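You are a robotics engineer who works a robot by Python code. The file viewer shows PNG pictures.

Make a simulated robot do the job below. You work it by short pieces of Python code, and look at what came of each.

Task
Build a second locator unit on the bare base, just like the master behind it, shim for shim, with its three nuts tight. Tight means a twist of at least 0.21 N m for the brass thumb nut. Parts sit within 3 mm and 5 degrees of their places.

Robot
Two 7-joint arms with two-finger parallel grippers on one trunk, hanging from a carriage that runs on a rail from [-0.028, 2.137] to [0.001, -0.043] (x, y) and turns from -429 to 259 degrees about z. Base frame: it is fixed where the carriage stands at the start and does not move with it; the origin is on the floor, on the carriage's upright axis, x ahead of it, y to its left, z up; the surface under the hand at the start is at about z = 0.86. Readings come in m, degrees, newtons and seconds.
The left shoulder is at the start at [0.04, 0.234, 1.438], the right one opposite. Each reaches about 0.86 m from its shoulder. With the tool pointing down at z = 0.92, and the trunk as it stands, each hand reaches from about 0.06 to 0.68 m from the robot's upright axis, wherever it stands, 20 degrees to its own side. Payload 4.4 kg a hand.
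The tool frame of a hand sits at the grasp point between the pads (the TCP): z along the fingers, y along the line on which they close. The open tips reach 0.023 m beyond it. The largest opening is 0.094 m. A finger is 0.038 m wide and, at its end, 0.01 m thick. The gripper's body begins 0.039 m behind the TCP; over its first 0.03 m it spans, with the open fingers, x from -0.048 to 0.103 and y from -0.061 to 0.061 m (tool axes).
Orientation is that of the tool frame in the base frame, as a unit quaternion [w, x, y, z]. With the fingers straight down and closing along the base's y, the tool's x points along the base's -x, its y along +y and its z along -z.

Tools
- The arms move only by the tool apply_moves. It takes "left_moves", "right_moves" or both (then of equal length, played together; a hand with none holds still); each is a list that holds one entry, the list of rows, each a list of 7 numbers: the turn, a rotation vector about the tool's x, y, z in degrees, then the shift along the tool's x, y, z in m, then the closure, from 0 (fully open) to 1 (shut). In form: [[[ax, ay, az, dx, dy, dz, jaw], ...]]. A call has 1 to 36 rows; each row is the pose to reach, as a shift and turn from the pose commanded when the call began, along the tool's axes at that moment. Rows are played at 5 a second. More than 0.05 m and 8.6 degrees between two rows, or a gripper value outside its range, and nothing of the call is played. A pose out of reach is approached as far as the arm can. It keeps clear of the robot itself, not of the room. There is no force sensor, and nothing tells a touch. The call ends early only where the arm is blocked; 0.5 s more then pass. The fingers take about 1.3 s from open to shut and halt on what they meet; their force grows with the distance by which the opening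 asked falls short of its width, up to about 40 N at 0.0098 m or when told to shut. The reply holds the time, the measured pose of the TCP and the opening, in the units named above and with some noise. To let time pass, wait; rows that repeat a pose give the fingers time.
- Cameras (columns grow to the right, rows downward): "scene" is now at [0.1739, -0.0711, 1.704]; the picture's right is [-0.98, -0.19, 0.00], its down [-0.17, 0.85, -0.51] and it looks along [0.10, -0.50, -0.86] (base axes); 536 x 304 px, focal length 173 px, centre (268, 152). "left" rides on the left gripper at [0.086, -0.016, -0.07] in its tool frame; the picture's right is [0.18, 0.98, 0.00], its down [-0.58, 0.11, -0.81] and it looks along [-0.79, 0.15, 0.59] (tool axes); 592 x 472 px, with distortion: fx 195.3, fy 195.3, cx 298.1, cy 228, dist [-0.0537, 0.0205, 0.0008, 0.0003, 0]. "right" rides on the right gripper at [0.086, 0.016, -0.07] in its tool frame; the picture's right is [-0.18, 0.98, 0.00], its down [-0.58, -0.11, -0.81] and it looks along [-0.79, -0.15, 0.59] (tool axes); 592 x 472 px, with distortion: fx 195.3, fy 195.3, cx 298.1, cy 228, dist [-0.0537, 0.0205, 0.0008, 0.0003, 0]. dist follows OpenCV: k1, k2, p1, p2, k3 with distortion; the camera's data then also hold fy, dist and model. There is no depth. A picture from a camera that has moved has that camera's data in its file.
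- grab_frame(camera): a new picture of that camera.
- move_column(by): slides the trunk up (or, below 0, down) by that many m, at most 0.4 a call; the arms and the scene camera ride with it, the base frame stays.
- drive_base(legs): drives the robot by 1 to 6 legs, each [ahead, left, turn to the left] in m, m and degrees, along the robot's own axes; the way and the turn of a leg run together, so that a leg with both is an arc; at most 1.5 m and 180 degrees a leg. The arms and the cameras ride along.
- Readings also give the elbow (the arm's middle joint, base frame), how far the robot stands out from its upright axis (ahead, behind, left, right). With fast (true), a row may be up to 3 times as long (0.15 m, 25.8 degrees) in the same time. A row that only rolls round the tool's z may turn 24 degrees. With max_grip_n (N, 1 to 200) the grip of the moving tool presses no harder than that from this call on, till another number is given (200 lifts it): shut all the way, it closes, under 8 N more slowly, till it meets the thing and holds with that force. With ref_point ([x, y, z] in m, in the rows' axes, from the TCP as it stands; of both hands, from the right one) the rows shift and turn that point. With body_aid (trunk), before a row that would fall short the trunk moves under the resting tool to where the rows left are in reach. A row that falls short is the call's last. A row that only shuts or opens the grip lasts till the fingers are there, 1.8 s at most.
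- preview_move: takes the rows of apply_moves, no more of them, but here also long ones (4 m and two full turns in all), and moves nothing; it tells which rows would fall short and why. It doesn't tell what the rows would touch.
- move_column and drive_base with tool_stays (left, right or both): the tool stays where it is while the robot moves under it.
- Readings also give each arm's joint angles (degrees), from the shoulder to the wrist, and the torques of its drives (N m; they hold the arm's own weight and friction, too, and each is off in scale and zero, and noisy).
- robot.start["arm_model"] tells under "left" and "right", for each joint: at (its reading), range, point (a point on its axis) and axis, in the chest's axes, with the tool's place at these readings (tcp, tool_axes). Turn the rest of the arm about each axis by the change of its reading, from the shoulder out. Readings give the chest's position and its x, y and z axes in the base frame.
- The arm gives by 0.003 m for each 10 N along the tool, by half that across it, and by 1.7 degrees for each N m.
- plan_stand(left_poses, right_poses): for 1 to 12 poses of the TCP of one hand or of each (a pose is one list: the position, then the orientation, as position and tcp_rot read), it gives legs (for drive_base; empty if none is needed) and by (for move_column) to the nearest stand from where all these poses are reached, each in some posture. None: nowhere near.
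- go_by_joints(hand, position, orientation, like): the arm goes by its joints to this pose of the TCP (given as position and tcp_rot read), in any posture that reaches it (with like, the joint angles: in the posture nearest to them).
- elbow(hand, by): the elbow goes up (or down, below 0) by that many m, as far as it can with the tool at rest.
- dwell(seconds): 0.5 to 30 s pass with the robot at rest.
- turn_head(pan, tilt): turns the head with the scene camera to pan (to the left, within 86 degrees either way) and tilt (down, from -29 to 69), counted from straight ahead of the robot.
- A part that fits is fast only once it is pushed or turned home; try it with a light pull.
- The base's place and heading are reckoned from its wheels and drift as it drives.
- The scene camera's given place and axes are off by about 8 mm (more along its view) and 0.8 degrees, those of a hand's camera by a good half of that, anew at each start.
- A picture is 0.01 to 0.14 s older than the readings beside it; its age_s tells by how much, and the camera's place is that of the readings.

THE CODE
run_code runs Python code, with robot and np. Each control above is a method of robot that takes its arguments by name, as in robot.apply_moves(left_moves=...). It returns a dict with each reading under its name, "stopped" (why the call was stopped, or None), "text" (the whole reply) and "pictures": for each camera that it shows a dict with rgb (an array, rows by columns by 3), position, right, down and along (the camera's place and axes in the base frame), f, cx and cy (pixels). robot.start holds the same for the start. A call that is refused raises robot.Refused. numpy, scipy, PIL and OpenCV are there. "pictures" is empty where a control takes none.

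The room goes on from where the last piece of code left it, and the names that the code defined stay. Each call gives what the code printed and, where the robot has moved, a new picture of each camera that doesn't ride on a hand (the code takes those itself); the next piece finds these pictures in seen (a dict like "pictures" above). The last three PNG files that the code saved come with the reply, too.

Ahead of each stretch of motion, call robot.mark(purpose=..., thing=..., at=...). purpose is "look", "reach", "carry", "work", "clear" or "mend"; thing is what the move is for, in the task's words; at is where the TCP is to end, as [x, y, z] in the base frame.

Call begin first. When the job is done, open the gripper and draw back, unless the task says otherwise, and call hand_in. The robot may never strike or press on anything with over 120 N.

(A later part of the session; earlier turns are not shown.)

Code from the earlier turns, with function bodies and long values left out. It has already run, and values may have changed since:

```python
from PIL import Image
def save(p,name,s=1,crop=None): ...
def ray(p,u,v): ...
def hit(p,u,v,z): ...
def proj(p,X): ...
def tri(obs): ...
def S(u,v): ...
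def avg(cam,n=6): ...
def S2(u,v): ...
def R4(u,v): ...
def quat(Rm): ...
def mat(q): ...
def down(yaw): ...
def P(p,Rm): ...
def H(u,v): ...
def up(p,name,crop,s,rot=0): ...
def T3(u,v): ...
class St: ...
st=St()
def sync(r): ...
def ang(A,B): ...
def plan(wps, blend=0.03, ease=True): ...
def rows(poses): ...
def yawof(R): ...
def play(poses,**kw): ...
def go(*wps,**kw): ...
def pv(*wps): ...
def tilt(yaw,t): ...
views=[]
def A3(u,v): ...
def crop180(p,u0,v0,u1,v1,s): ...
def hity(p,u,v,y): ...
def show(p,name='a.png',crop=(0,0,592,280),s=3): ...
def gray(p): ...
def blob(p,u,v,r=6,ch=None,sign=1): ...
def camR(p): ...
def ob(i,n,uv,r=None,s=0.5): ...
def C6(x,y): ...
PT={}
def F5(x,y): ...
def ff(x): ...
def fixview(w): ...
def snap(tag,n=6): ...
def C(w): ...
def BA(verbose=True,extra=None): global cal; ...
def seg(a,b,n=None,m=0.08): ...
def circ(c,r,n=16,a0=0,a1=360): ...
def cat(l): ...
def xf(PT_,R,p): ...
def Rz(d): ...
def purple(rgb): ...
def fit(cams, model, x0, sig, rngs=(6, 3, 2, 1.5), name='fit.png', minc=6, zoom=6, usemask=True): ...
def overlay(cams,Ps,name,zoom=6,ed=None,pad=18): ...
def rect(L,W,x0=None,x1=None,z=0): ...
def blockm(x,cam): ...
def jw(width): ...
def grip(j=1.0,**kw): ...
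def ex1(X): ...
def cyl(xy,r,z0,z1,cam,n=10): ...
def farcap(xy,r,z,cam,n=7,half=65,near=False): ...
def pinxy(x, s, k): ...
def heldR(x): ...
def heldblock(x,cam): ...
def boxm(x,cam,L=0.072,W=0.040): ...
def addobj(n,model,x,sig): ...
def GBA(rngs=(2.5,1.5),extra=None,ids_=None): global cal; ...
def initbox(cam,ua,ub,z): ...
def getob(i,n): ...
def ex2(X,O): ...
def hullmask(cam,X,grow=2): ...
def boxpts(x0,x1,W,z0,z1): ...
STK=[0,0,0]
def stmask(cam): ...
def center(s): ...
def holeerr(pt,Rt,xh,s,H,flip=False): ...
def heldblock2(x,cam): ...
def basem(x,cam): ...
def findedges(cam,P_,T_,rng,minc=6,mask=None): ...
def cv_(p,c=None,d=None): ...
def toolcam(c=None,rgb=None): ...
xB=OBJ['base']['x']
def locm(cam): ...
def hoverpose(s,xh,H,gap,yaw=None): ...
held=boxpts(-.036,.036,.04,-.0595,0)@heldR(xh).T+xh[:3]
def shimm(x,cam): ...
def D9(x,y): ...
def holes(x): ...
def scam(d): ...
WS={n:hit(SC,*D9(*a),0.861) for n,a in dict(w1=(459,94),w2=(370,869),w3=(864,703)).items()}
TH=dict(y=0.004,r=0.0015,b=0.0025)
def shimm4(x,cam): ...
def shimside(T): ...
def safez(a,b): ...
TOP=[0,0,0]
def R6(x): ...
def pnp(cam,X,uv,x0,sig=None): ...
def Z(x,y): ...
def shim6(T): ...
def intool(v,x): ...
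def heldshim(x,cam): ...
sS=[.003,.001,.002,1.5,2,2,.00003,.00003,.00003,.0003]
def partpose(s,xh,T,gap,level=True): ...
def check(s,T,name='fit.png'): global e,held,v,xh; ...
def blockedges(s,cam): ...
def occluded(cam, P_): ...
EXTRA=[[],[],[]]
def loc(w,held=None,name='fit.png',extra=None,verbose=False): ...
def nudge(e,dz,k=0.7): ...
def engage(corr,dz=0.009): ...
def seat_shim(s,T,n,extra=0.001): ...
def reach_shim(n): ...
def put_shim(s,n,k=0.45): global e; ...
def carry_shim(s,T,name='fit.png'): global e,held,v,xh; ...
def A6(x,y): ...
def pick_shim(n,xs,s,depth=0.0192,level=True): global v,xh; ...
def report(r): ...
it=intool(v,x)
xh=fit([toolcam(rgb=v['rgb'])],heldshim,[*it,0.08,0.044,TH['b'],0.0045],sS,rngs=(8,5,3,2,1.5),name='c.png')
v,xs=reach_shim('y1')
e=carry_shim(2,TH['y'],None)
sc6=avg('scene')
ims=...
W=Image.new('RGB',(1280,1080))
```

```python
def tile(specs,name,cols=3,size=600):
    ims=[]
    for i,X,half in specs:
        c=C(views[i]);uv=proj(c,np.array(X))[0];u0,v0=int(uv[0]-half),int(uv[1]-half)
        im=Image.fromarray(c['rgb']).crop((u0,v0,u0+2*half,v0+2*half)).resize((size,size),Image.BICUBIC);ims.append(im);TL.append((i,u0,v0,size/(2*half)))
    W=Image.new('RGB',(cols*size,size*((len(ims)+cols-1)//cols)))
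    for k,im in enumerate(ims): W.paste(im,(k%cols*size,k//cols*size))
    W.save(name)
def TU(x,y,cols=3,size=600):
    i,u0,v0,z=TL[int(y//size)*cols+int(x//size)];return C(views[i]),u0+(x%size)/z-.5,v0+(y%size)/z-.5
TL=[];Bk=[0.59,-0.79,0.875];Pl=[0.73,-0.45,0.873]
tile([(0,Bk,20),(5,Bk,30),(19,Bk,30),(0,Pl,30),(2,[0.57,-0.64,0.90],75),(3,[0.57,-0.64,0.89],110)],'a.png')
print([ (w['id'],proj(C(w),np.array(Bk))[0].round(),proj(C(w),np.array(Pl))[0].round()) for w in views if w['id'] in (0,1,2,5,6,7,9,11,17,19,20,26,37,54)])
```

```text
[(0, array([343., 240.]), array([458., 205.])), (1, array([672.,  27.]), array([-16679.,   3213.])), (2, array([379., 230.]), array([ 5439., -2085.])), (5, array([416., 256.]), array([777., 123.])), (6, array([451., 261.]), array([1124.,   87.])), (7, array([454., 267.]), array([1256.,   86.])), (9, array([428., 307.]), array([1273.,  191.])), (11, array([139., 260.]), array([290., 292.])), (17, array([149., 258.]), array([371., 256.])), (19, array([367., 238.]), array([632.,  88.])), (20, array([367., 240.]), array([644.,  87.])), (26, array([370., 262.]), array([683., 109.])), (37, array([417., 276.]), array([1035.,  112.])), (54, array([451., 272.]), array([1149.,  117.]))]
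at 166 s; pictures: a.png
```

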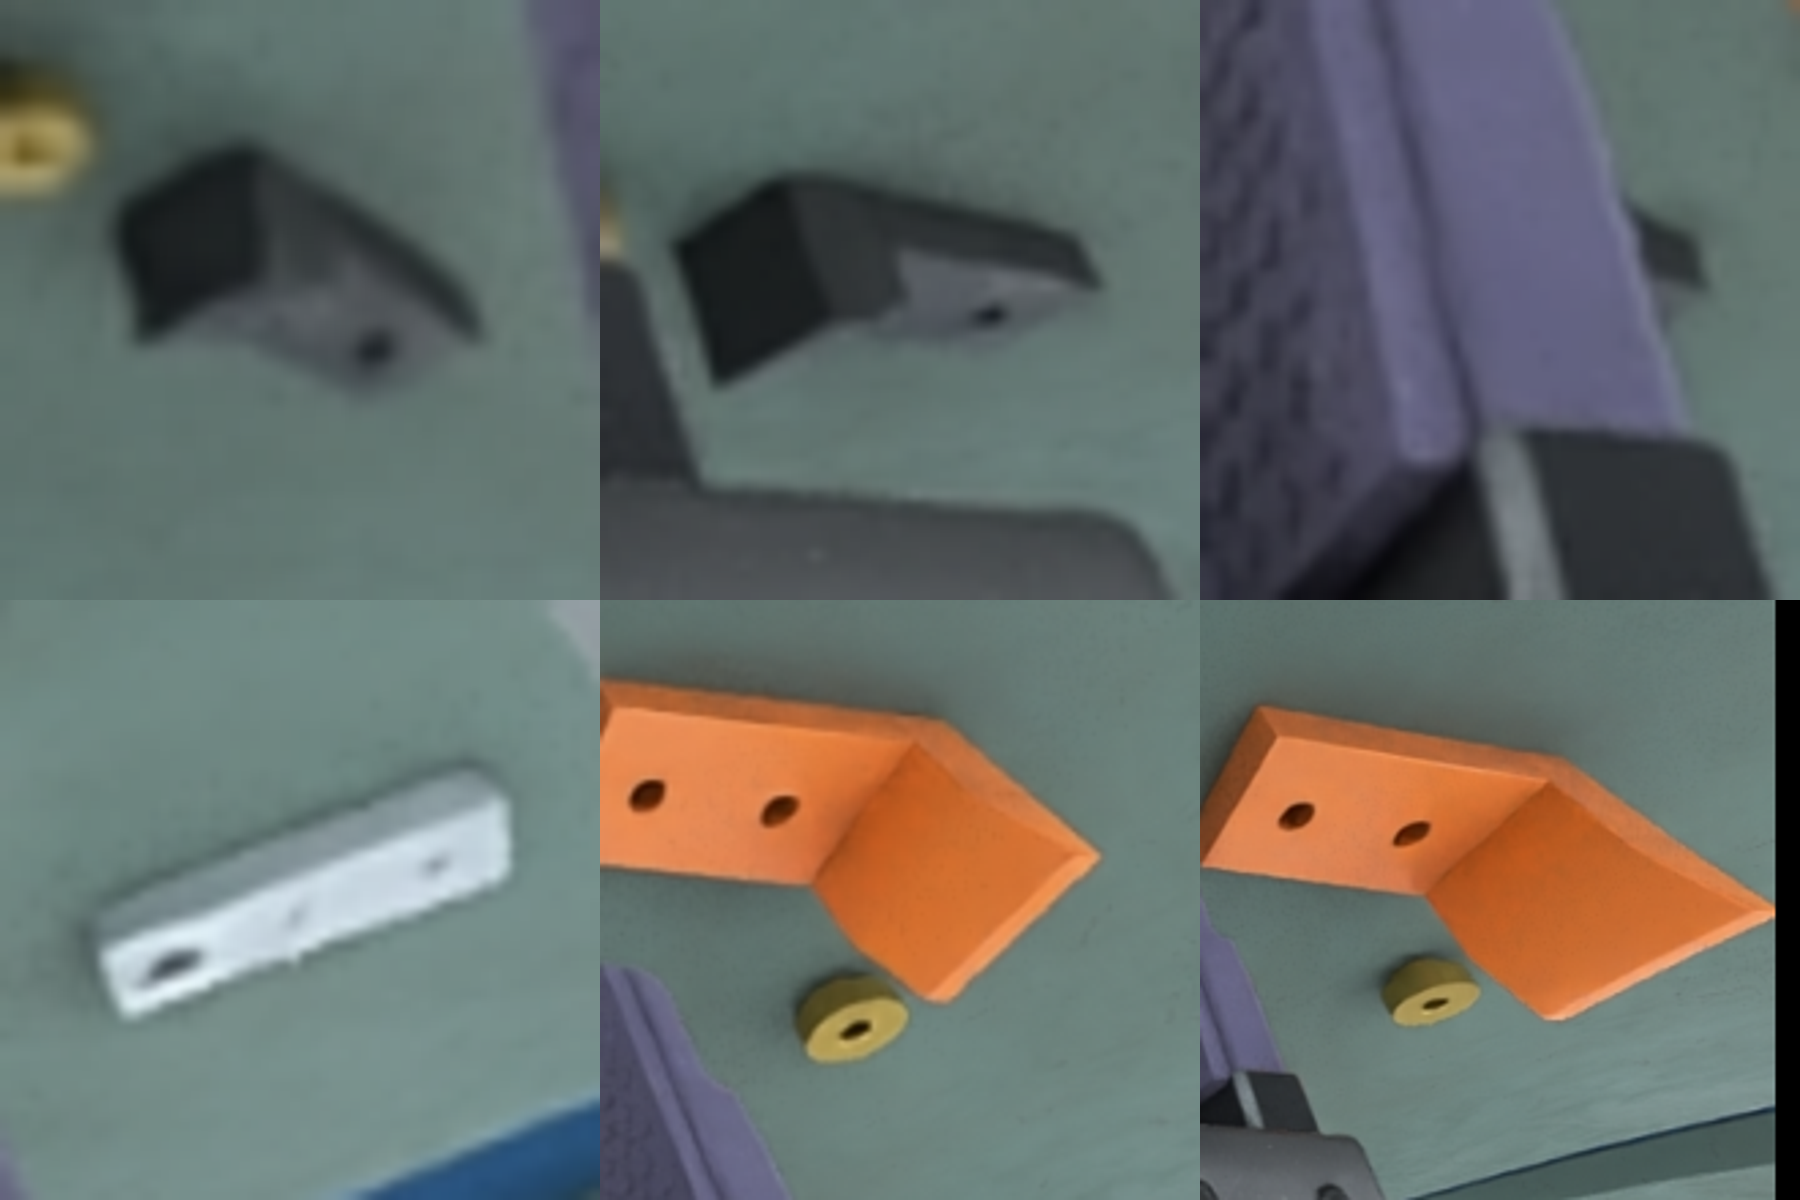

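```python
ZT=0.858
def H_(x,y,z): c,u,v_=TU(x,y);return hit(c,u,v_,z)
def above(x,y,xy):
    c,u,v_=TU(x,y);o,d=ray(c,u,v_);return o+d*((xy[:2]-o[:2])@d[:2]/(d[:2]@d[:2]))
a=H_(788,175,ZT);b=H_(675,243,ZT);c_=H_(1077,234,ZT);print('black v5',a,b,c_,np.linalg.norm(a-b),np.linalg.norm(a-c_),np.degrees(np.arctan2(*(a-c_)[[1,0]])))
print('nose top',above(832,322,a),above(717,387,b),'end top',above(1102,288,c_),'hole',H_(991,315,0.874),'step',H_(897,250,0.874))
a=H_(250,146,ZT);b=H_(113,215,ZT);print('black v0',a,b,H_(482,340,0.874),H_(376,347,0.874))
for q in [(175,965),(297,918),(437,866),(101,945),(125,1019),(510,878),(508,800)]: print('plate',H_(*q,0.876))
print('orange');o0=(PT['ora']+PT['orb'])/2;yo=np.degrees(np.arctan2(*(PT['orb']-PT['ora'])[[1,0]]));print(o0,yo)
for n,p1,p2 in [('top back +y',(1101,857),(1776,912)),('top back -y',(948,1002),(1563,1020)),('top front +y',(1076,851),(1735,903)),('root +y',(917,743),(1550,783)),('root -y',(812,884),(1424,893)),('foot back',(940,718),(1562,758)),('front top',(616,708),(1278,737))]:
    X,r_=tri([TU(*p1),TU(*p2)]);print(n,X,Rz(-yo)@(X-o0))
print('nuts',PT['nut2'],PT['nut3'],tri([(C(views[5]),380+1080/6-.5,190+182/6-.5),(C(views[22]),*T3(1653,754))]),hit(C(views[5]),380+1080/6-.5,190+182/6-.5,0.875))
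print('pin',hit(C(views[57]),150+400/3,20+640/3,ZT),hit(C(views[22]),*T3(143,733),ZT),tri([(C(views[22]),*T3(36,828)),(C(views[5]),*T3(481,723))]))
print('w1',hit(C(views[22]),*T3(203,789),0.861),hit(C(views[0]),*T3(486,500),0.861),'w3',hit(C(views[50]),150+508/4,20+918/4,0.861),WS)
```

```text
black v5 [ 0.5403 -0.7629  0.858 ] [ 0.532  -0.7983  0.858 ] [ 0.6341 -0.7746  0.858 ] 0.03631254030850587 0.09452536305828273 172.89990450475645
nose top [ 0.5389 -0.7643  0.8974] [ 0.5313 -0.7988  0.8982] end top [ 0.6341 -0.7745  0.8737] hole [ 0.6154 -0.7922  0.874 ] step [ 0.5676 -0.7666  0.874 ]
black v0 [ 0.5415 -0.7651  0.858 ] [ 0.5356 -0.8054  0.858 ] [ 0.6316 -0.7738  0.874 ] [ 0.6126 -0.7921  0.874 ]
plate [ 0.7224 -0.4854  0.876 ]
plate [ 0.7291 -0.4533  0.876 ]
plate [ 0.7372 -0.4188  0.876 ]
plate [ 0.6936 -0.4956  0.876 ]
plate [ 0.7379 -0.5066  0.876 ]
plate [ 0.7608 -0.4072  0.876 ]
plate [ 0.722  -0.3969  0.876 ]
orange
[ 0.5257 -0.6428  0.8736] 12.030926920887415
top back +y [ 0.5779 -0.6124  0.9188] [0.0574 0.0189 0.0452]
top back -y [ 0.5852 -0.6506  0.9197] [ 0.0565 -0.02    0.0461]
top front +y [ 0.578  -0.6143  0.9137] [0.0571 0.017  0.0402]
root +y [ 0.5606 -0.6152  0.8744] [0.0399 0.0197 0.0009]
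root -y [ 0.572  -0.6543  0.8709] [ 0.0429 -0.0209 -0.0027]
foot back [ 0.573  -0.6114  0.8608] [ 0.0528  0.0208 -0.0128]
front top [ 0.4879 -0.6318  0.8718] [-0.0347  0.0186 -0.0017]
nuts [ 0.4838 -0.7811  0.8749] [ 0.629  -0.6915  0.875 ] (array([ 0.7628, -0.6037,  0.8754]), [array([-0.3, -0. ]), array([0.3, 0. ])]) [ 0.7642 -0.6039  0.875 ]
pin [ 0.0159 -0.7683  0.858 ] [ 0.0104 -0.7739  0.858 ] (array([ 0.0175, -0.7641,  0.913 ]), [array([0.1, 0.2]), array([-0. , -0.1])])
w1 [-0.0043 -0.8397  0.861 ] [-0.0063 -0.8403  0.861 ] w3 [-0.3051 -0.5702  0.861 ] {'w1': array([-0.0048, -0.8408,  0.861 ]), 'w2': array([-0.1017, -0.3926,  0.861 ]), 'w3': array([-0.3066, -0.5691,  0.861 ])}
at 166 s; pictures: none, as the robot has not moved
```

```python
def brparts(T,x1,W=0.040,x0=-0.036,holes=(-0.018,0.018)):
    return cat([seg((x0,-W/2,0),(x1,-W/2,0),18),seg((x0,W/2,0),(x1,W/2,0),18),seg((x0,-W/2,0),(x0,W/2,0),10),seg((x0,-W/2,-T),(x0,W/2,-T),12),seg((x0,-W/2,0),(x0,-W/2,-T),5,m=.2),seg((x0,W/2,0),(x0,W/2,-T),5,m=.2)]+[circ((h,0,0),0.0045,18) for h in holes])
def brworld(x1): return lambda x,cam: xf(brparts(x[6],x1,x[7],x[8]),R6(x),np.array(x[:3]))
def brheld(x1): return lambda x,cam: xf(brparts(x[6],x1,x[7],x[8]),heldR(x),np.array(x[:3]))
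xo=np.array([0.5257,-0.6428,0.874,12.0,0,0,0.016,0.040,-0.036])
Rg=down(xo[3]);g=xo[:3]+Rz(xo[3])@[0.003,0,0]+[0,0,0.0095]
robot.mark(purpose='reach',thing='orange bracket',at=g.tolist())
wp=[dict(p=[st.p[0],st.p[1],1.01],b=0.025,v=0.15),dict(p=[0.33,-0.58,1.05],R=down(-40),b=0.08),dict(p=g+[0,0,0.037+0.11],R=Rg,jaw=jw(0.062))]
pv(*wp);go(*wp)
def column(by):
    z0=st.r['chest position'][2];r=robot.move_column(by=by);st.r=r;st.p=st.p+[0,0,by];report(r);print('chest',z0,'->',r['chest position'][2],'elbow',r['left_elbow'],'right',r['right_position'])
column(-0.11)
v=snap('hover orange');x=fit([C(v)],brworld(0.038),xo,[.004,.004,.002,3,.1,.1,.002,.001,.001],rngs=(8,5,3,2,1.5));print(intool(v,x));show(v,s=2)
```

```text
18 rows: every row is in reach
t 169.6 p [ 0.5287 -0.6407  1.0283] err [ 0.1  1.5 -2.2] [-0.04  0.34 -0.07] w 0.0611 tq [9.19, 18.31, 4.14, -3.82, 0.14, -0.16, -0.11] q7 102.8 
t 171.6 p [ 0.5283 -0.6418  0.918 ] err [-0.3  0.4 -2.5] [-0.15  0.33 -0.18] w 0.0611 tq [8.35, 19.32, 3.51, -4.05, 0.26, -0.04, -0.12] q7 102.8 
chest 1.4411 -> 1.3316 elbow [0.5024, -0.3847, 1.2863] right [-0.6068, -0.1939, 1.1466]
view 62 hover orange tool-cmd mm [-0.7  0.2 -2.3] read-cmd [-0.3  0.4 -2.5]
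fit [ 0.5268 -0.6409  0.8725 12.2418 -0.043  -0.0004  0.0153  0.0403 -0.036 ] n 104 med px 0.13 sd [0.0003 0.0001 0.0005 0.1017 0.109  0.0985 0.0003 0.0002 0.0002]
[ 0.0007  0.0013  0.0457  0.3954 -0.262   0.0387]
at 172 s; pictures: scene, fit.png, a.png
```

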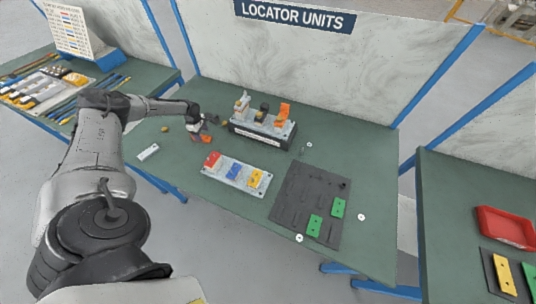

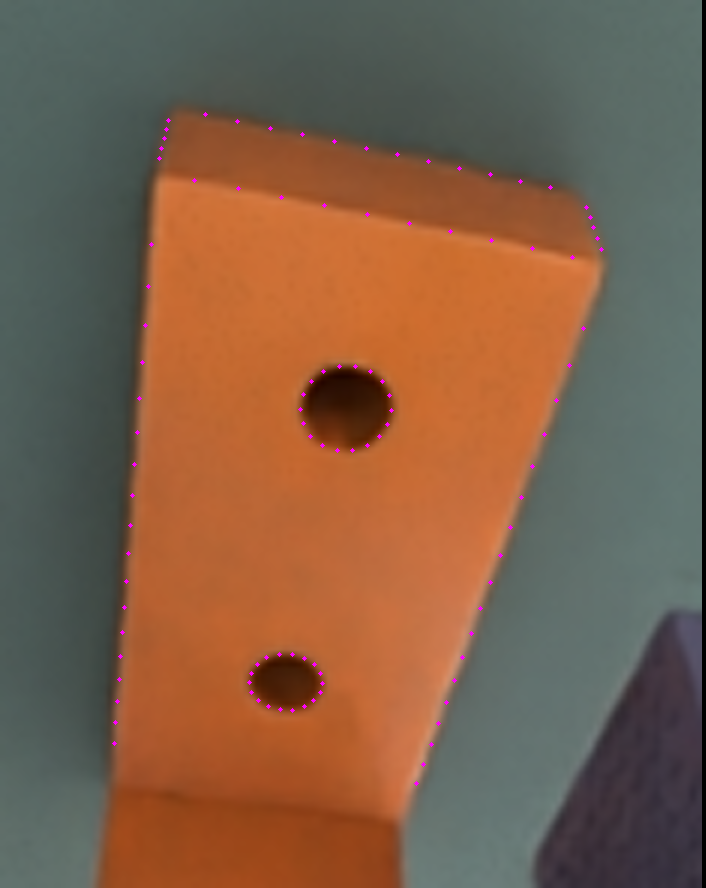

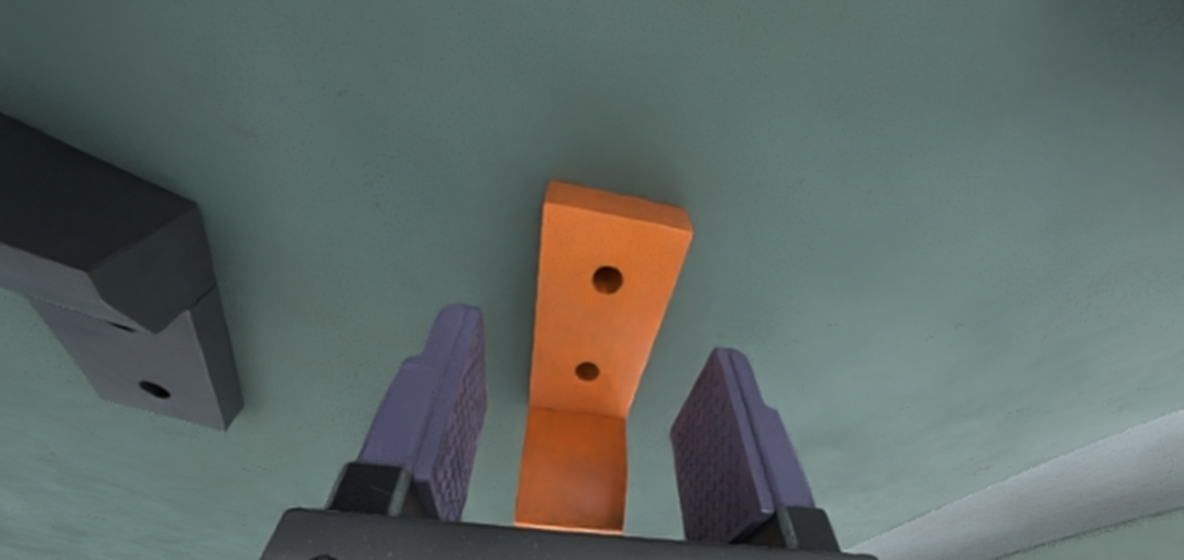

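```python
g=x[:3]+Rz(x[3])@[0.003,0,0]+[0.0005,0,0.012]
go(dict(p=g+[0,0,0.012],R=down(x[3]),v=0.06,b=0.005),dict(p=g,v=0.04))
robot.mark(purpose='carry',thing='orange bracket',at=[0.152,-0.525,0.953])
grip(1.0)
v=snap('grip orange');HM=brheld(0.036)
sB=[.003,.001,.002,1,.5,.5,.0005,.00003,.00003]
xh=fit([toolcam(rgb=v['rgb'])],HM,[0.003,0,0.012,0,0,0,0.0158,0.040,-0.036],sB,rngs=(6,3,2,1.5),name='c.png',minc=4)
```

```text
t 173.1 p [ 0.5295 -0.6379  0.8836] err [-0.8  2.4 -0.9] [-0.02  0.23  0.05] w 0.0612 tq [8.72, 18.62, 3.0, -4.4, 0.04, 0.06, -0.04] q7 100.3 
t 174.5 p [ 0.5294 -0.6381  0.8836] err [-0.9  2.2 -0.9] [0.   0.   0.16] w 0.0397 tq [8.61, 19.12, 3.41, -3.95, 0.35, -0.25, -0.31] q7 100.6 
view 63 grip orange tool-cmd mm [-1.5  1.9 -0.8] read-cmd [-0.9  2.2 -0.9]
fit [ 0.0043  0.0001  0.0091  0.0038 -0.3419 -0.2512  0.0154  0.04   -0.036 ] n 94 med px 0.13 sd [0.0001 0.0001 0.0001 0.1176 0.1729 0.3204 0.0002 0.     0.    ]
at 175 s; pictures: scene, c.png
```

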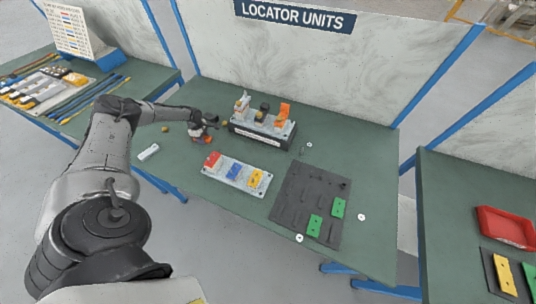

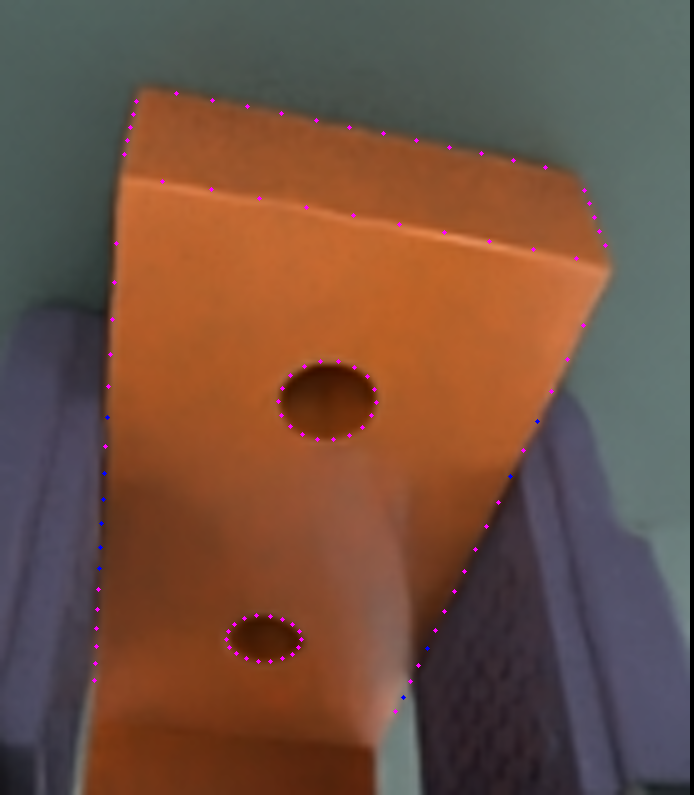

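```python
def checkb(s,T,name='fit.png'):
    global xh,held,e,v
    v=snap('over st%d'%s)
    xh=fit([toolcam(rgb=v['rgb'])],HM,xh,[.001,.001,.001,1,1,1,.0002,.00003,.00003],rngs=(5,3,2,1.5),name='b.png' if name else None,minc=HMIN)
    held=HULL@heldR(xh).T+xh[:3]
    pt,Rt=loc(v,held,name=name);e=holeerr(pt,Rt,xh,s,T);return e
HMIN=4
HULL=np.r_[boxpts(-.036,.06,.04,-.016,0),boxpts(.04,.06,.04,0,.047)]
xh[4:6]=0
tgt,Rg=partpose(2,xh,0.016,0.0045);p=st.p
go(dict(p=p+[0,0,0.09],b=0.05,v=0.16),dict(p=[0.40,-0.585,1.04],R=down(-28),b=0.06),dict(p=[0.25,-0.54,1.03],R=down(-75),b=0.05),dict(p=tgt+[0,0,0.024],R=Rg,b=0.01,v=0.15),dict(p=tgt,v=0.035))
e=checkb(2,0.016)
```

```text
t 180.0 p [ 0.1521 -0.5277  0.9947] err [-0.1 -1.1 -0.4] [0.32 0.16 0.26] w 0.0397 tq [13.02, 11.03, 6.59, 2.53, 0.19, -0.06, -0.1] q7 78.7 
view 64 over st2 tool-cmd mm [-0.2 -1.9  0. ] read-cmd [-0.1 -1.1 -0.4]
fit [ 0.004   0.0002  0.0092  0.086   0.6725 -0.5489  0.0161  0.04   -0.036 ] n 92 med px 0.26 sd [0.0001 0.0001 0.0001 0.1309 0.1802 0.3917 0.0002 0.     0.0001]
loc n 154 med px 0.2 vis-cmd mm [-0.6 -0.4 -0.8] rot [0.26 0.12 0.14] blk [ 0.   0.3  0.2 -0.3 -0.1  0. ]
 hole over stud off mm [-0.24 -0.3 ] gap to top mm 3.9
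 hole over dowel off mm [-0.1  -0.25] gap to top mm 27.2
at 180 s; pictures: scene, b.png, fit.png
```

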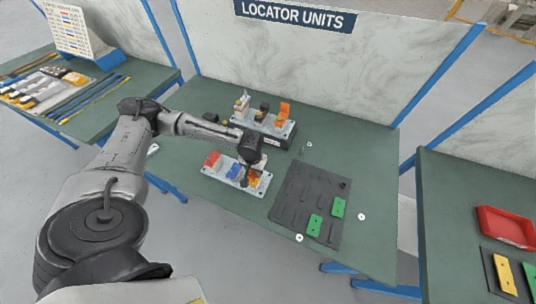

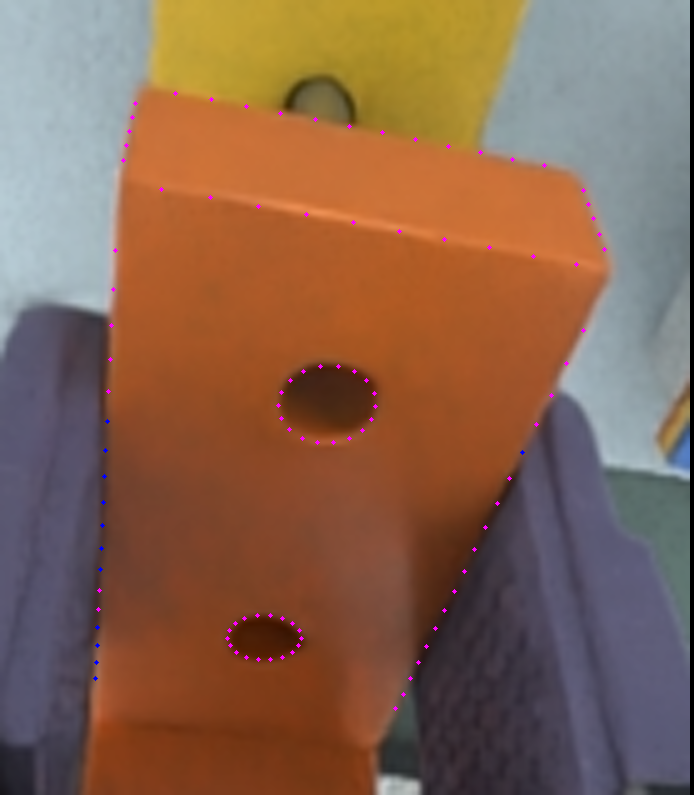

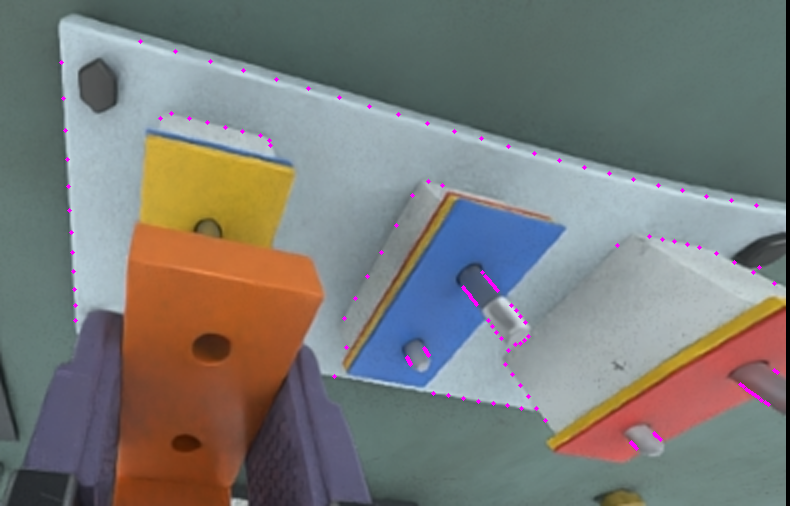

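```python
def put_br(s,name,T=0.016,k=0.45,open_=0.058):
    global e
    x0=xh.copy()
    assert np.linalg.norm(e)<0.0019
    engage(-e*k,0.0095);e=checkb(s,T,name=None)
    err=v['vp']-st.p
    assert err[2]<0.0018 and abs(xh[4]-x0[4])<1.5 and abs(xh[2]-x0[2])<0.0012,'not on'
    bz=(st.R@(xh[:3]+heldR(xh)@[0,0,-T]))[2]
    zt=xB[2]+STK[s]-bz+0.0012;zd=xB[2]+xB[14+2*s]-bz;p=st.p.copy()
    go(dict(p=[p[0],p[1],zd+0.003],v=0.05),dict(p=[p[0],p[1],zd-0.004],v=0.025),dict(p=[p[0],p[1],zt],v=0.035))
    w=snap('seated');up(w,'c.png',(200,60,400,270),4)
    x=fit([toolcam(rgb=w['rgb'])],HM,xh,[.001,.001,.001,1,1,1,.0002,.00003,.00003],rngs=(4,2,1.5),name=None,minc=HMIN)
    err=w['wp']-st.p
    assert abs(err[2])<0.003 and abs(x[4]-xh[4])<2 and abs(x[2]-xh[2])<0.0015,'check'
    robot.mark(purpose='clear',thing=name,at=st.p.tolist())
    grip(jw(open_));STK[s]+=T
put_br(2,'orange bracket')
TOP[2]=0.988;EXTRA[2]=[([0.038,-0.021,STK[2]],[0.061,0.021,STK[2]+0.048])]
g=WS['w2']+[0.0008,0.006,0];g[2]=0.882
robot.mark(purpose='reach',thing='washer',at=g.tolist())
p=st.p
go(dict(p=[p[0],p[1]+0.004,1.008],b=0.018,v=0.15),dict(p=[0.03,-0.44,1.0],b=0.05),dict(p=g+[0,0,0.06],R=down(-90),jaw=jw(0.042),b=0.035),dict(p=g+[0,0,0.018],v=0.08))
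v=snap('hover w2');up(v,'a.png',(200,60,400,260),5)
```

```text
t 181.1 p [ 0.1502 -0.5267  0.9894] err [-2.  -0.3  3.8] [0.65 0.17 0.26] w 0.0397 tq [10.39, 9.93, 4.01, 0.7, -0.18, -0.22, -0.1] q7 78.8 
view 65 over st2 tool-cmd mm [-1.8 -0.3  4. ] read-cmd [-2.  -0.3  3.8]
fit [ 0.004   0.0001  0.0091  0.0035  0.6396 -0.5436  0.0162  0.04   -0.036 ] n 90 med px 0.25 sd [0.0001 0.0001 0.0001 0.128  0.1756 0.3812 0.0001 0.     0.    ]
loc n 153 med px 0.24 vis-cmd mm [-1.9 -0.3  4. ] rot [0.6  0.19 0.13] blk [ 0.1  0.4  0.1 -0.4  0.3  0.1]
 hole over stud off mm [-1.49  0.03] gap to top mm -0.7
 hole over dowel off mm [-1.41  0.08] gap to top mm 22.4
Traceback (most recent call last):
  File "code71", line 18, in <module>
    put_br(2,'orange bracket')
    ~~~~~~^^^^^^^^^^^^^^^^^^^^
  File "code71", line 8, in put_br
    assert err[2]<0.0018 and abs(xh[4]-x0[4])<1.5 and abs(xh[2]-x0[2])<0.0012,'not on'
           ^^^^^^^^^^^^^^^^^^^^^^^^^^^^^^^^^^^^^^^^^^^^^^^^^^^^^^^^^^^^^^^^^^
AssertionError: not on
at 181 s; pictures: scene
```

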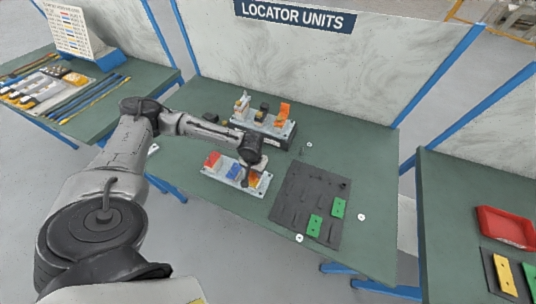

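```python
robot.mark(purpose='mend',thing='orange bracket',at=[0.1535,-0.5264,0.985])
p=st.p.copy()
go(dict(p=p+[0.0016,0,0.0035],v=0.012,b=0),dict(p=p+[0.0013,0,-0.001],v=0.012))
e=checkb(2,0.016,name=None)
```

```text
t 182.5 p [ 0.1525 -0.5268  0.9839] err [-1.  -0.4 -0.7] [0.32 0.   0.34] w 0.0397 tq [12.37, 10.14, 5.87, 2.97, 0.27, -0.2, -0.11] q7 78.9 
view 66 over st2 tool-cmd mm [-0.8  0.1 -1.1] read-cmd [-1.  -0.4 -0.7]
fit [ 0.004   0.0002  0.0092  0.0019  0.6782 -0.6517  0.0163  0.04   -0.0359] n 92 med px 0.25 sd [0.0001 0.0001 0.0001 0.1396 0.1664 0.3874 0.0001 0.     0.    ]
loc n 152 med px 0.14 vis-cmd mm [-1.4  0.2 -1.7] rot [0.19 0.03 0.18] blk [-0.   0.5  0.1 -0.6 -0.1  0.2]
 hole over stud off mm [0.37 0.36] gap to top mm -7.5
 hole over dowel off mm [0.47 0.41] gap to top mm 15.8
at 183 s; pictures: scene
```

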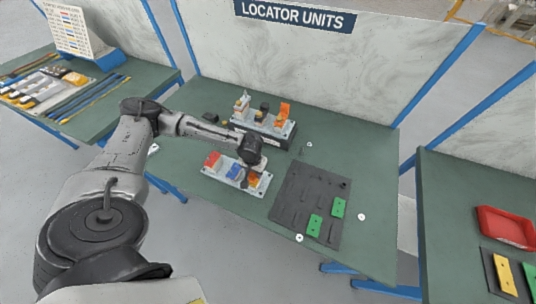

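```python
BIAS=np.array([0.001,0.0,0])
def seat_br(s,name,T=0.016,open_=0.058):
    bz=(st.R@(xh[:3]+heldR(xh)@[0,0,-T]))[2]
    zt=xB[2]+STK[s]-bz+0.0012;zd=xB[2]+xB[14+2*s]-bz;p=st.p.copy()
    go(dict(p=[p[0],p[1],zd+0.003],v=0.05),dict(p=[p[0],p[1],zd-0.004],v=0.025),dict(p=[p[0],p[1],zt],v=0.035))
    w=snap('seated');up(w,'c.png',(200,60,400,270),4)
    x=fit([toolcam(rgb=w['rgb'])],HM,xh,[.001,.001,.001,1,1,1,.0002,.00003,.00003],rngs=(4,2,1.5),name=None,minc=HMIN)
    err=w['wp']-st.p
    assert abs(err[2])<0.003 and abs(x[4]-xh[4])<2 and abs(x[2]-xh[2])<0.0015,'check'
    robot.mark(purpose='clear',thing=name,at=st.p.tolist())
    grip(jw(open_));STK[s]+=T
robot.mark(purpose='carry',thing='orange bracket',at=[0.153,-0.5265,0.951])
st_=st.p.copy()
seat_br(2,'orange bracket')
TOP[2]=0.988;EXTRA[2]=[([0.038,-0.021,STK[2]],[0.061,0.021,STK[2]+0.048])]
g=WS['w2']+[0.0008,0.006,0];g[2]=0.882
robot.mark(purpose='reach',thing='washer',at=g.tolist())
p=st.p
go(dict(p=[p[0],p[1]+0.004,1.008],b=0.018,v=0.15),dict(p=[0.03,-0.44,1.0],b=0.05),dict(p=g+[0,0,0.06],R=down(-90),jaw=jw(0.042),b=0.035),dict(p=g+[0,0,0.018],v=0.08))
v=snap('hover w2');up(v,'a.png',(200,60,400,260),5)
```

```text
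t 184.2 p [ 0.1524 -0.5261  0.9508] err [-1.1  0.3 -0.7] [-0.08 -0.08  0.26] w 0.0397 tq [11.96, 12.06, 5.6, 1.97, 0.07, -0.32, -0.08] q7 78.7 
view 67 seated tool-cmd mm [-1.7  0.4 -0.2] read-cmd [-1.1  0.3 -0.7]
fit [ 0.004   0.0002  0.0091 -0.0414  0.7253 -0.7965  0.0161  0.04   -0.0359] n 85 med px 0.22 sd [0.0001 0.0001 0.0001 0.1335 0.1771 0.4075 0.0002 0.     0.    ]
t 185.0 p [ 0.1529 -0.5269  0.9498] err [-0.6 -0.5 -1.7] [-0.24 -0.08  0.26] w 0.058 tq [11.42, 11.03, 4.96, 2.34, 0.16, -0.17, -0.02] q7 78.6 
t 188.1 p [-0.1009 -0.386   0.8989] err [ 0.   0.6 -1.1] [-0.08  0.24 -0.  ] w 0.0418 tq [13.78, 0.71, 4.42, 4.29, 0.17, -0.03, -0.1] q7 108.0 
view 68 hover w2 tool-cmd mm [-0.4  0.7 -1.1] read-cmd [ 0.   0.6 -1.1]
at 188 s; pictures: scene, c.png, a.png
```

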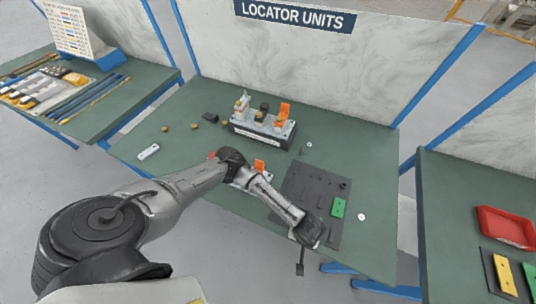

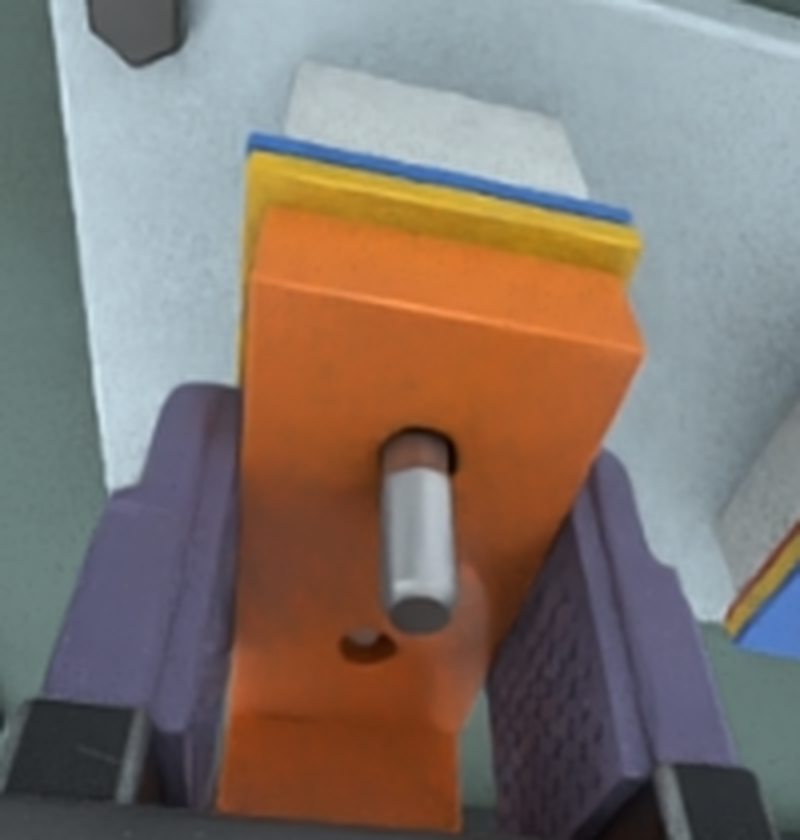

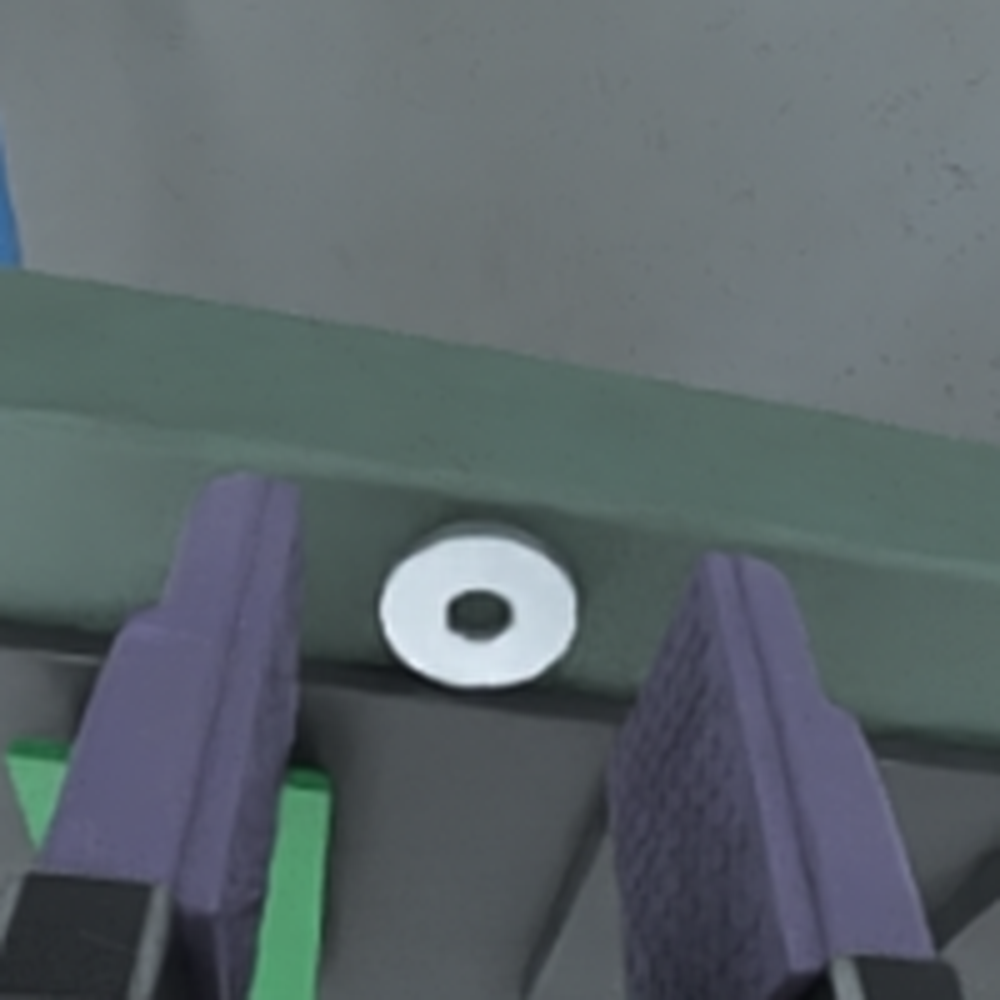

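```python
def washm(x,cam): return cat([circ(x[:3],x[3],28),circ(x[:3],x[4],14)])
def A5(x,y): return (200+x/5-.5,60+y/5-.5)
c=C(v);w0=hit(c,*A5(479,614),0.8612)
xw=fit([c],washm,[*w0,0.0135,0.0045],[.003,.003,.00005,.002,.001],rngs=(4,2,1.5),name='fit.png',zoom=10)
print('mat foot',hit(c,*A5(320,658),ZT),hit(c,*A5(630,703),ZT),'mat top',hit(c,*A5(630,722),0.862),'bench edge',hit(c,*A5(480,490),ZT))
print('washer foot',hit(c,*A5(485,520),ZT),'tool',v['wp'])
```

```text
fit [-0.1    -0.3941  0.8612  0.0132  0.0044] n 42 med px 0.14 sd [0.0001 0.0001 0.0001 0.0001 0.0001]
mat foot [-0.1209 -0.4088  0.858 ] [-0.0739 -0.409   0.858 ] mat top [-0.0742 -0.4091  0.862 ] bench edge [-0.1031 -0.3769  0.858 ]
washer foot [-0.1017 -0.381   0.858 ] tool [-0.1013 -0.3859  0.8989]
at 188 s; pictures: fit.png
```

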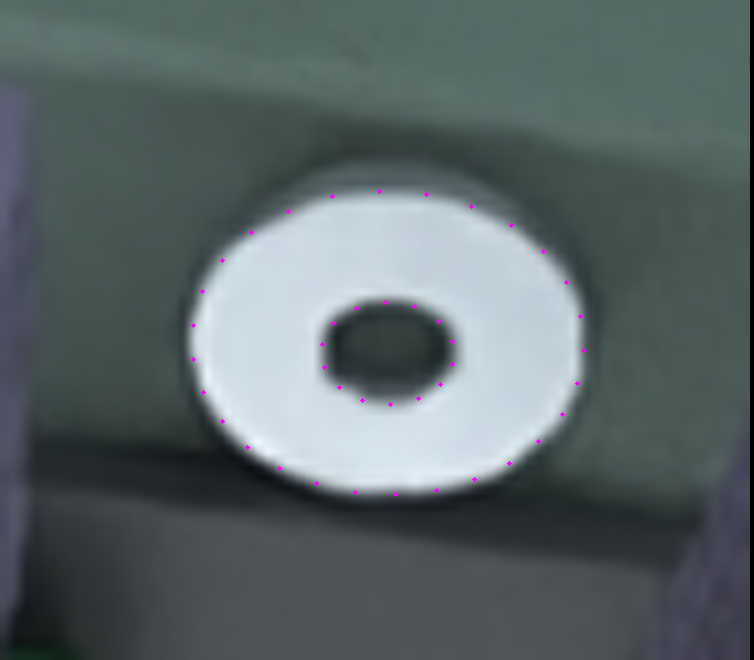

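```python
g=np.array([xw[0]+0.0008,-0.3868,0.8815])
go(dict(p=g+[0,0,0.006],v=0.04,b=0.002),dict(p=g,v=0.02))
v=snap('at w2');x=fit([C(v)],washm,xw,[.003,.003,.003,.00003,.001],rngs=(8,4,2,1.5),name=None);print('in tool',v['wR'].T@(x[:3]-v['wp']))
```

```text
t 189.3 p [-0.1011 -0.3879  0.888 ] err [-1.9 -1.1  6.5] [-0.65 -0.16  0.24] w 0.0419 tq [11.2, 4.2, 1.3, -1.63, -0.42, 0.22, -0.12] q7 107.6 
view 69 at w2 tool-cmd mm [-1.1 -1.   6.6] read-cmd [-1.9 -1.1  6.5]
fit [-0.0998 -0.3954  0.8598  0.0132  0.0046] n 42 med px 0.1 sd [0.0001 0.0004 0.0005 0.     0.0001]
in tool [-0.0074  0.0005  0.0285]
at 189 s; pictures: scene
```

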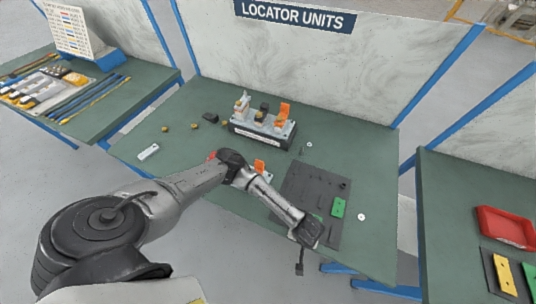

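```python
robot.mark(purpose='mend',thing='washer',at=[-0.099,-0.3828,0.882])
p=st.p.copy()
go(dict(p=[p[0],p[1]+0.0005,0.891],v=0.03,b=0.002),dict(p=[p[0],-0.3828,0.8905],v=0.02,b=0.002),dict(p=[p[0],-0.3828,0.8822],v=0.02))
v=snap('at w2');x=fit([C(v)],washm,xw,[.003,.003,.003,.00003,.001],rngs=(8,4,2,1.5),name=None);print('in tool',v['wR'].T@(x[:3]-v['wp']));up(v,'a.png',(200,100,400,260),5)
```

```text
t 190.8 p [-0.0998 -0.3836  0.8835] err [-0.6 -0.8  1.3] [-0.08  0.24  0.16] w 0.0418 tq [12.78, 1.84, 3.47, 4.15, 0.19, -0.12, 0.0] q7 107.4 
view 70 at w2 tool-cmd mm [-1.1 -0.5  0.8] read-cmd [-0.6 -0.8  1.3]
fit [-0.0993 -0.3945  0.8604  0.0132  0.0044] n 42 med px 0.13 sd [0.0001 0.0005 0.0005 0.     0.0001]
in tool [-0.0112  0.0011  0.0226]
at 191 s; pictures: scene, a.png
```

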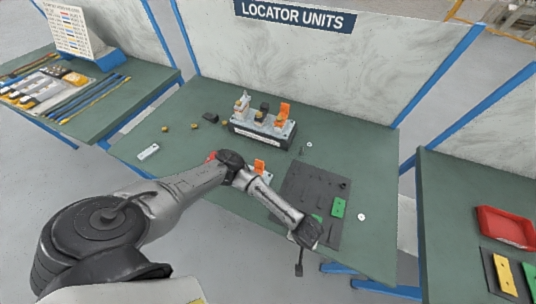

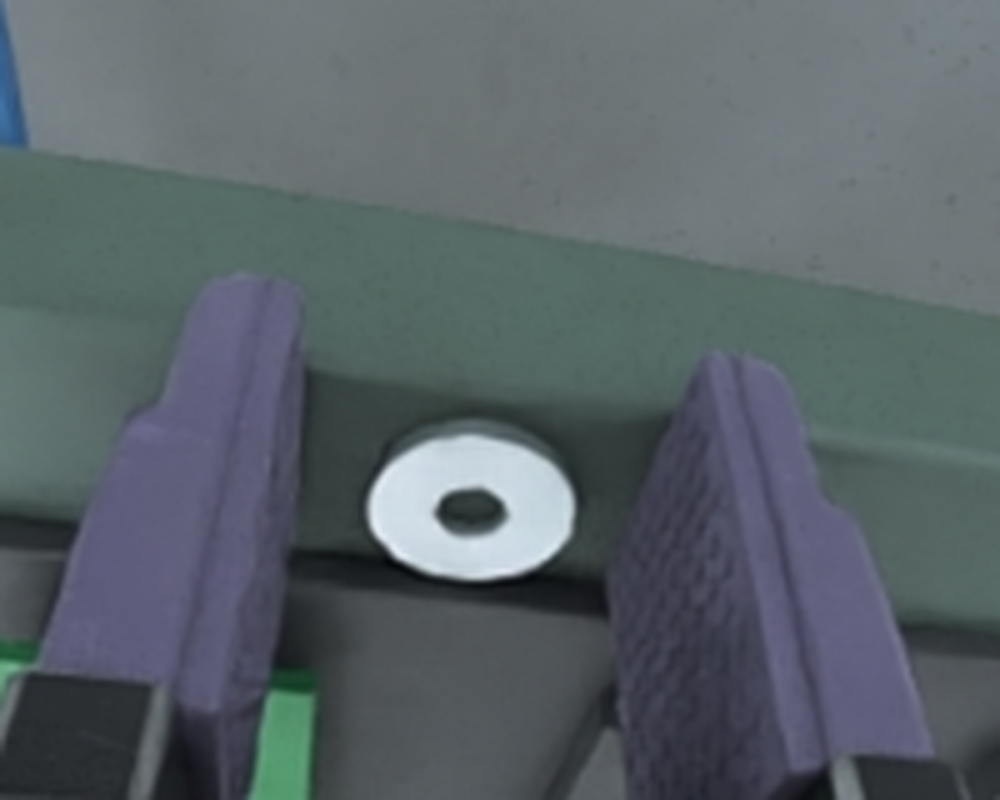

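```python
robot.mark(purpose='reach',thing='washer',at=[-0.099,-0.3828,0.881])
go(dict(p=st.p+[0.0003,0,-0.0017],v=0.01))
robot.mark(purpose='carry',thing='washer',at=[0.1514,-0.493,0.967])
grip(1.0)
v=snap('grip w2');up(v,'a.png',(220,130,380,260),6)
def washh(x,cam):
    return xf(cat([circ((0,0,0),x[5],28),circ((0,0,0),x[6],14)]),heldR([0,0,0,0,x[3],x[4]]),np.array(x[:3]))
xh=fit([toolcam(rgb=v['rgb'])],washh,[-0.011,0,0.0205,0,0,0.013,0.0044],[.003,.001,.003,2,2,.00003,.001],rngs=(6,3,2,1.5),name='c.png',zoom=10)
```

```text
t 191.3 p [-0.0999 -0.3837  0.8834] err [-1.  -0.9  2.9] [0.   0.   0.16] w 0.0417 tq [13.29, 1.09, 3.37, 3.15, 0.12, 0.0, -0.08] q7 107.3 
t 192.1 p [-0.1005 -0.3839  0.882 ] err [-1.6 -1.1  1.5] [0.   0.   0.16] w 0.0242 tq [12.83, 0.72, 3.48, 3.36, 0.22, 0.33, -0.11] q7 107.2 
view 71 grip w2 tool-cmd mm [-1.6 -1.5  1.5] read-cmd [-1.6 -1.1  1.5]
fit [-0.0091 -0.0001  0.0211  0.1135 -0.1965  0.013   0.0045] n 31 med px 0.12 sd [0.0012 0.0002 0.0012 1.0268 0.9371 0.     0.0001]
at 192 s; pictures: scene, a.png, c.png
```

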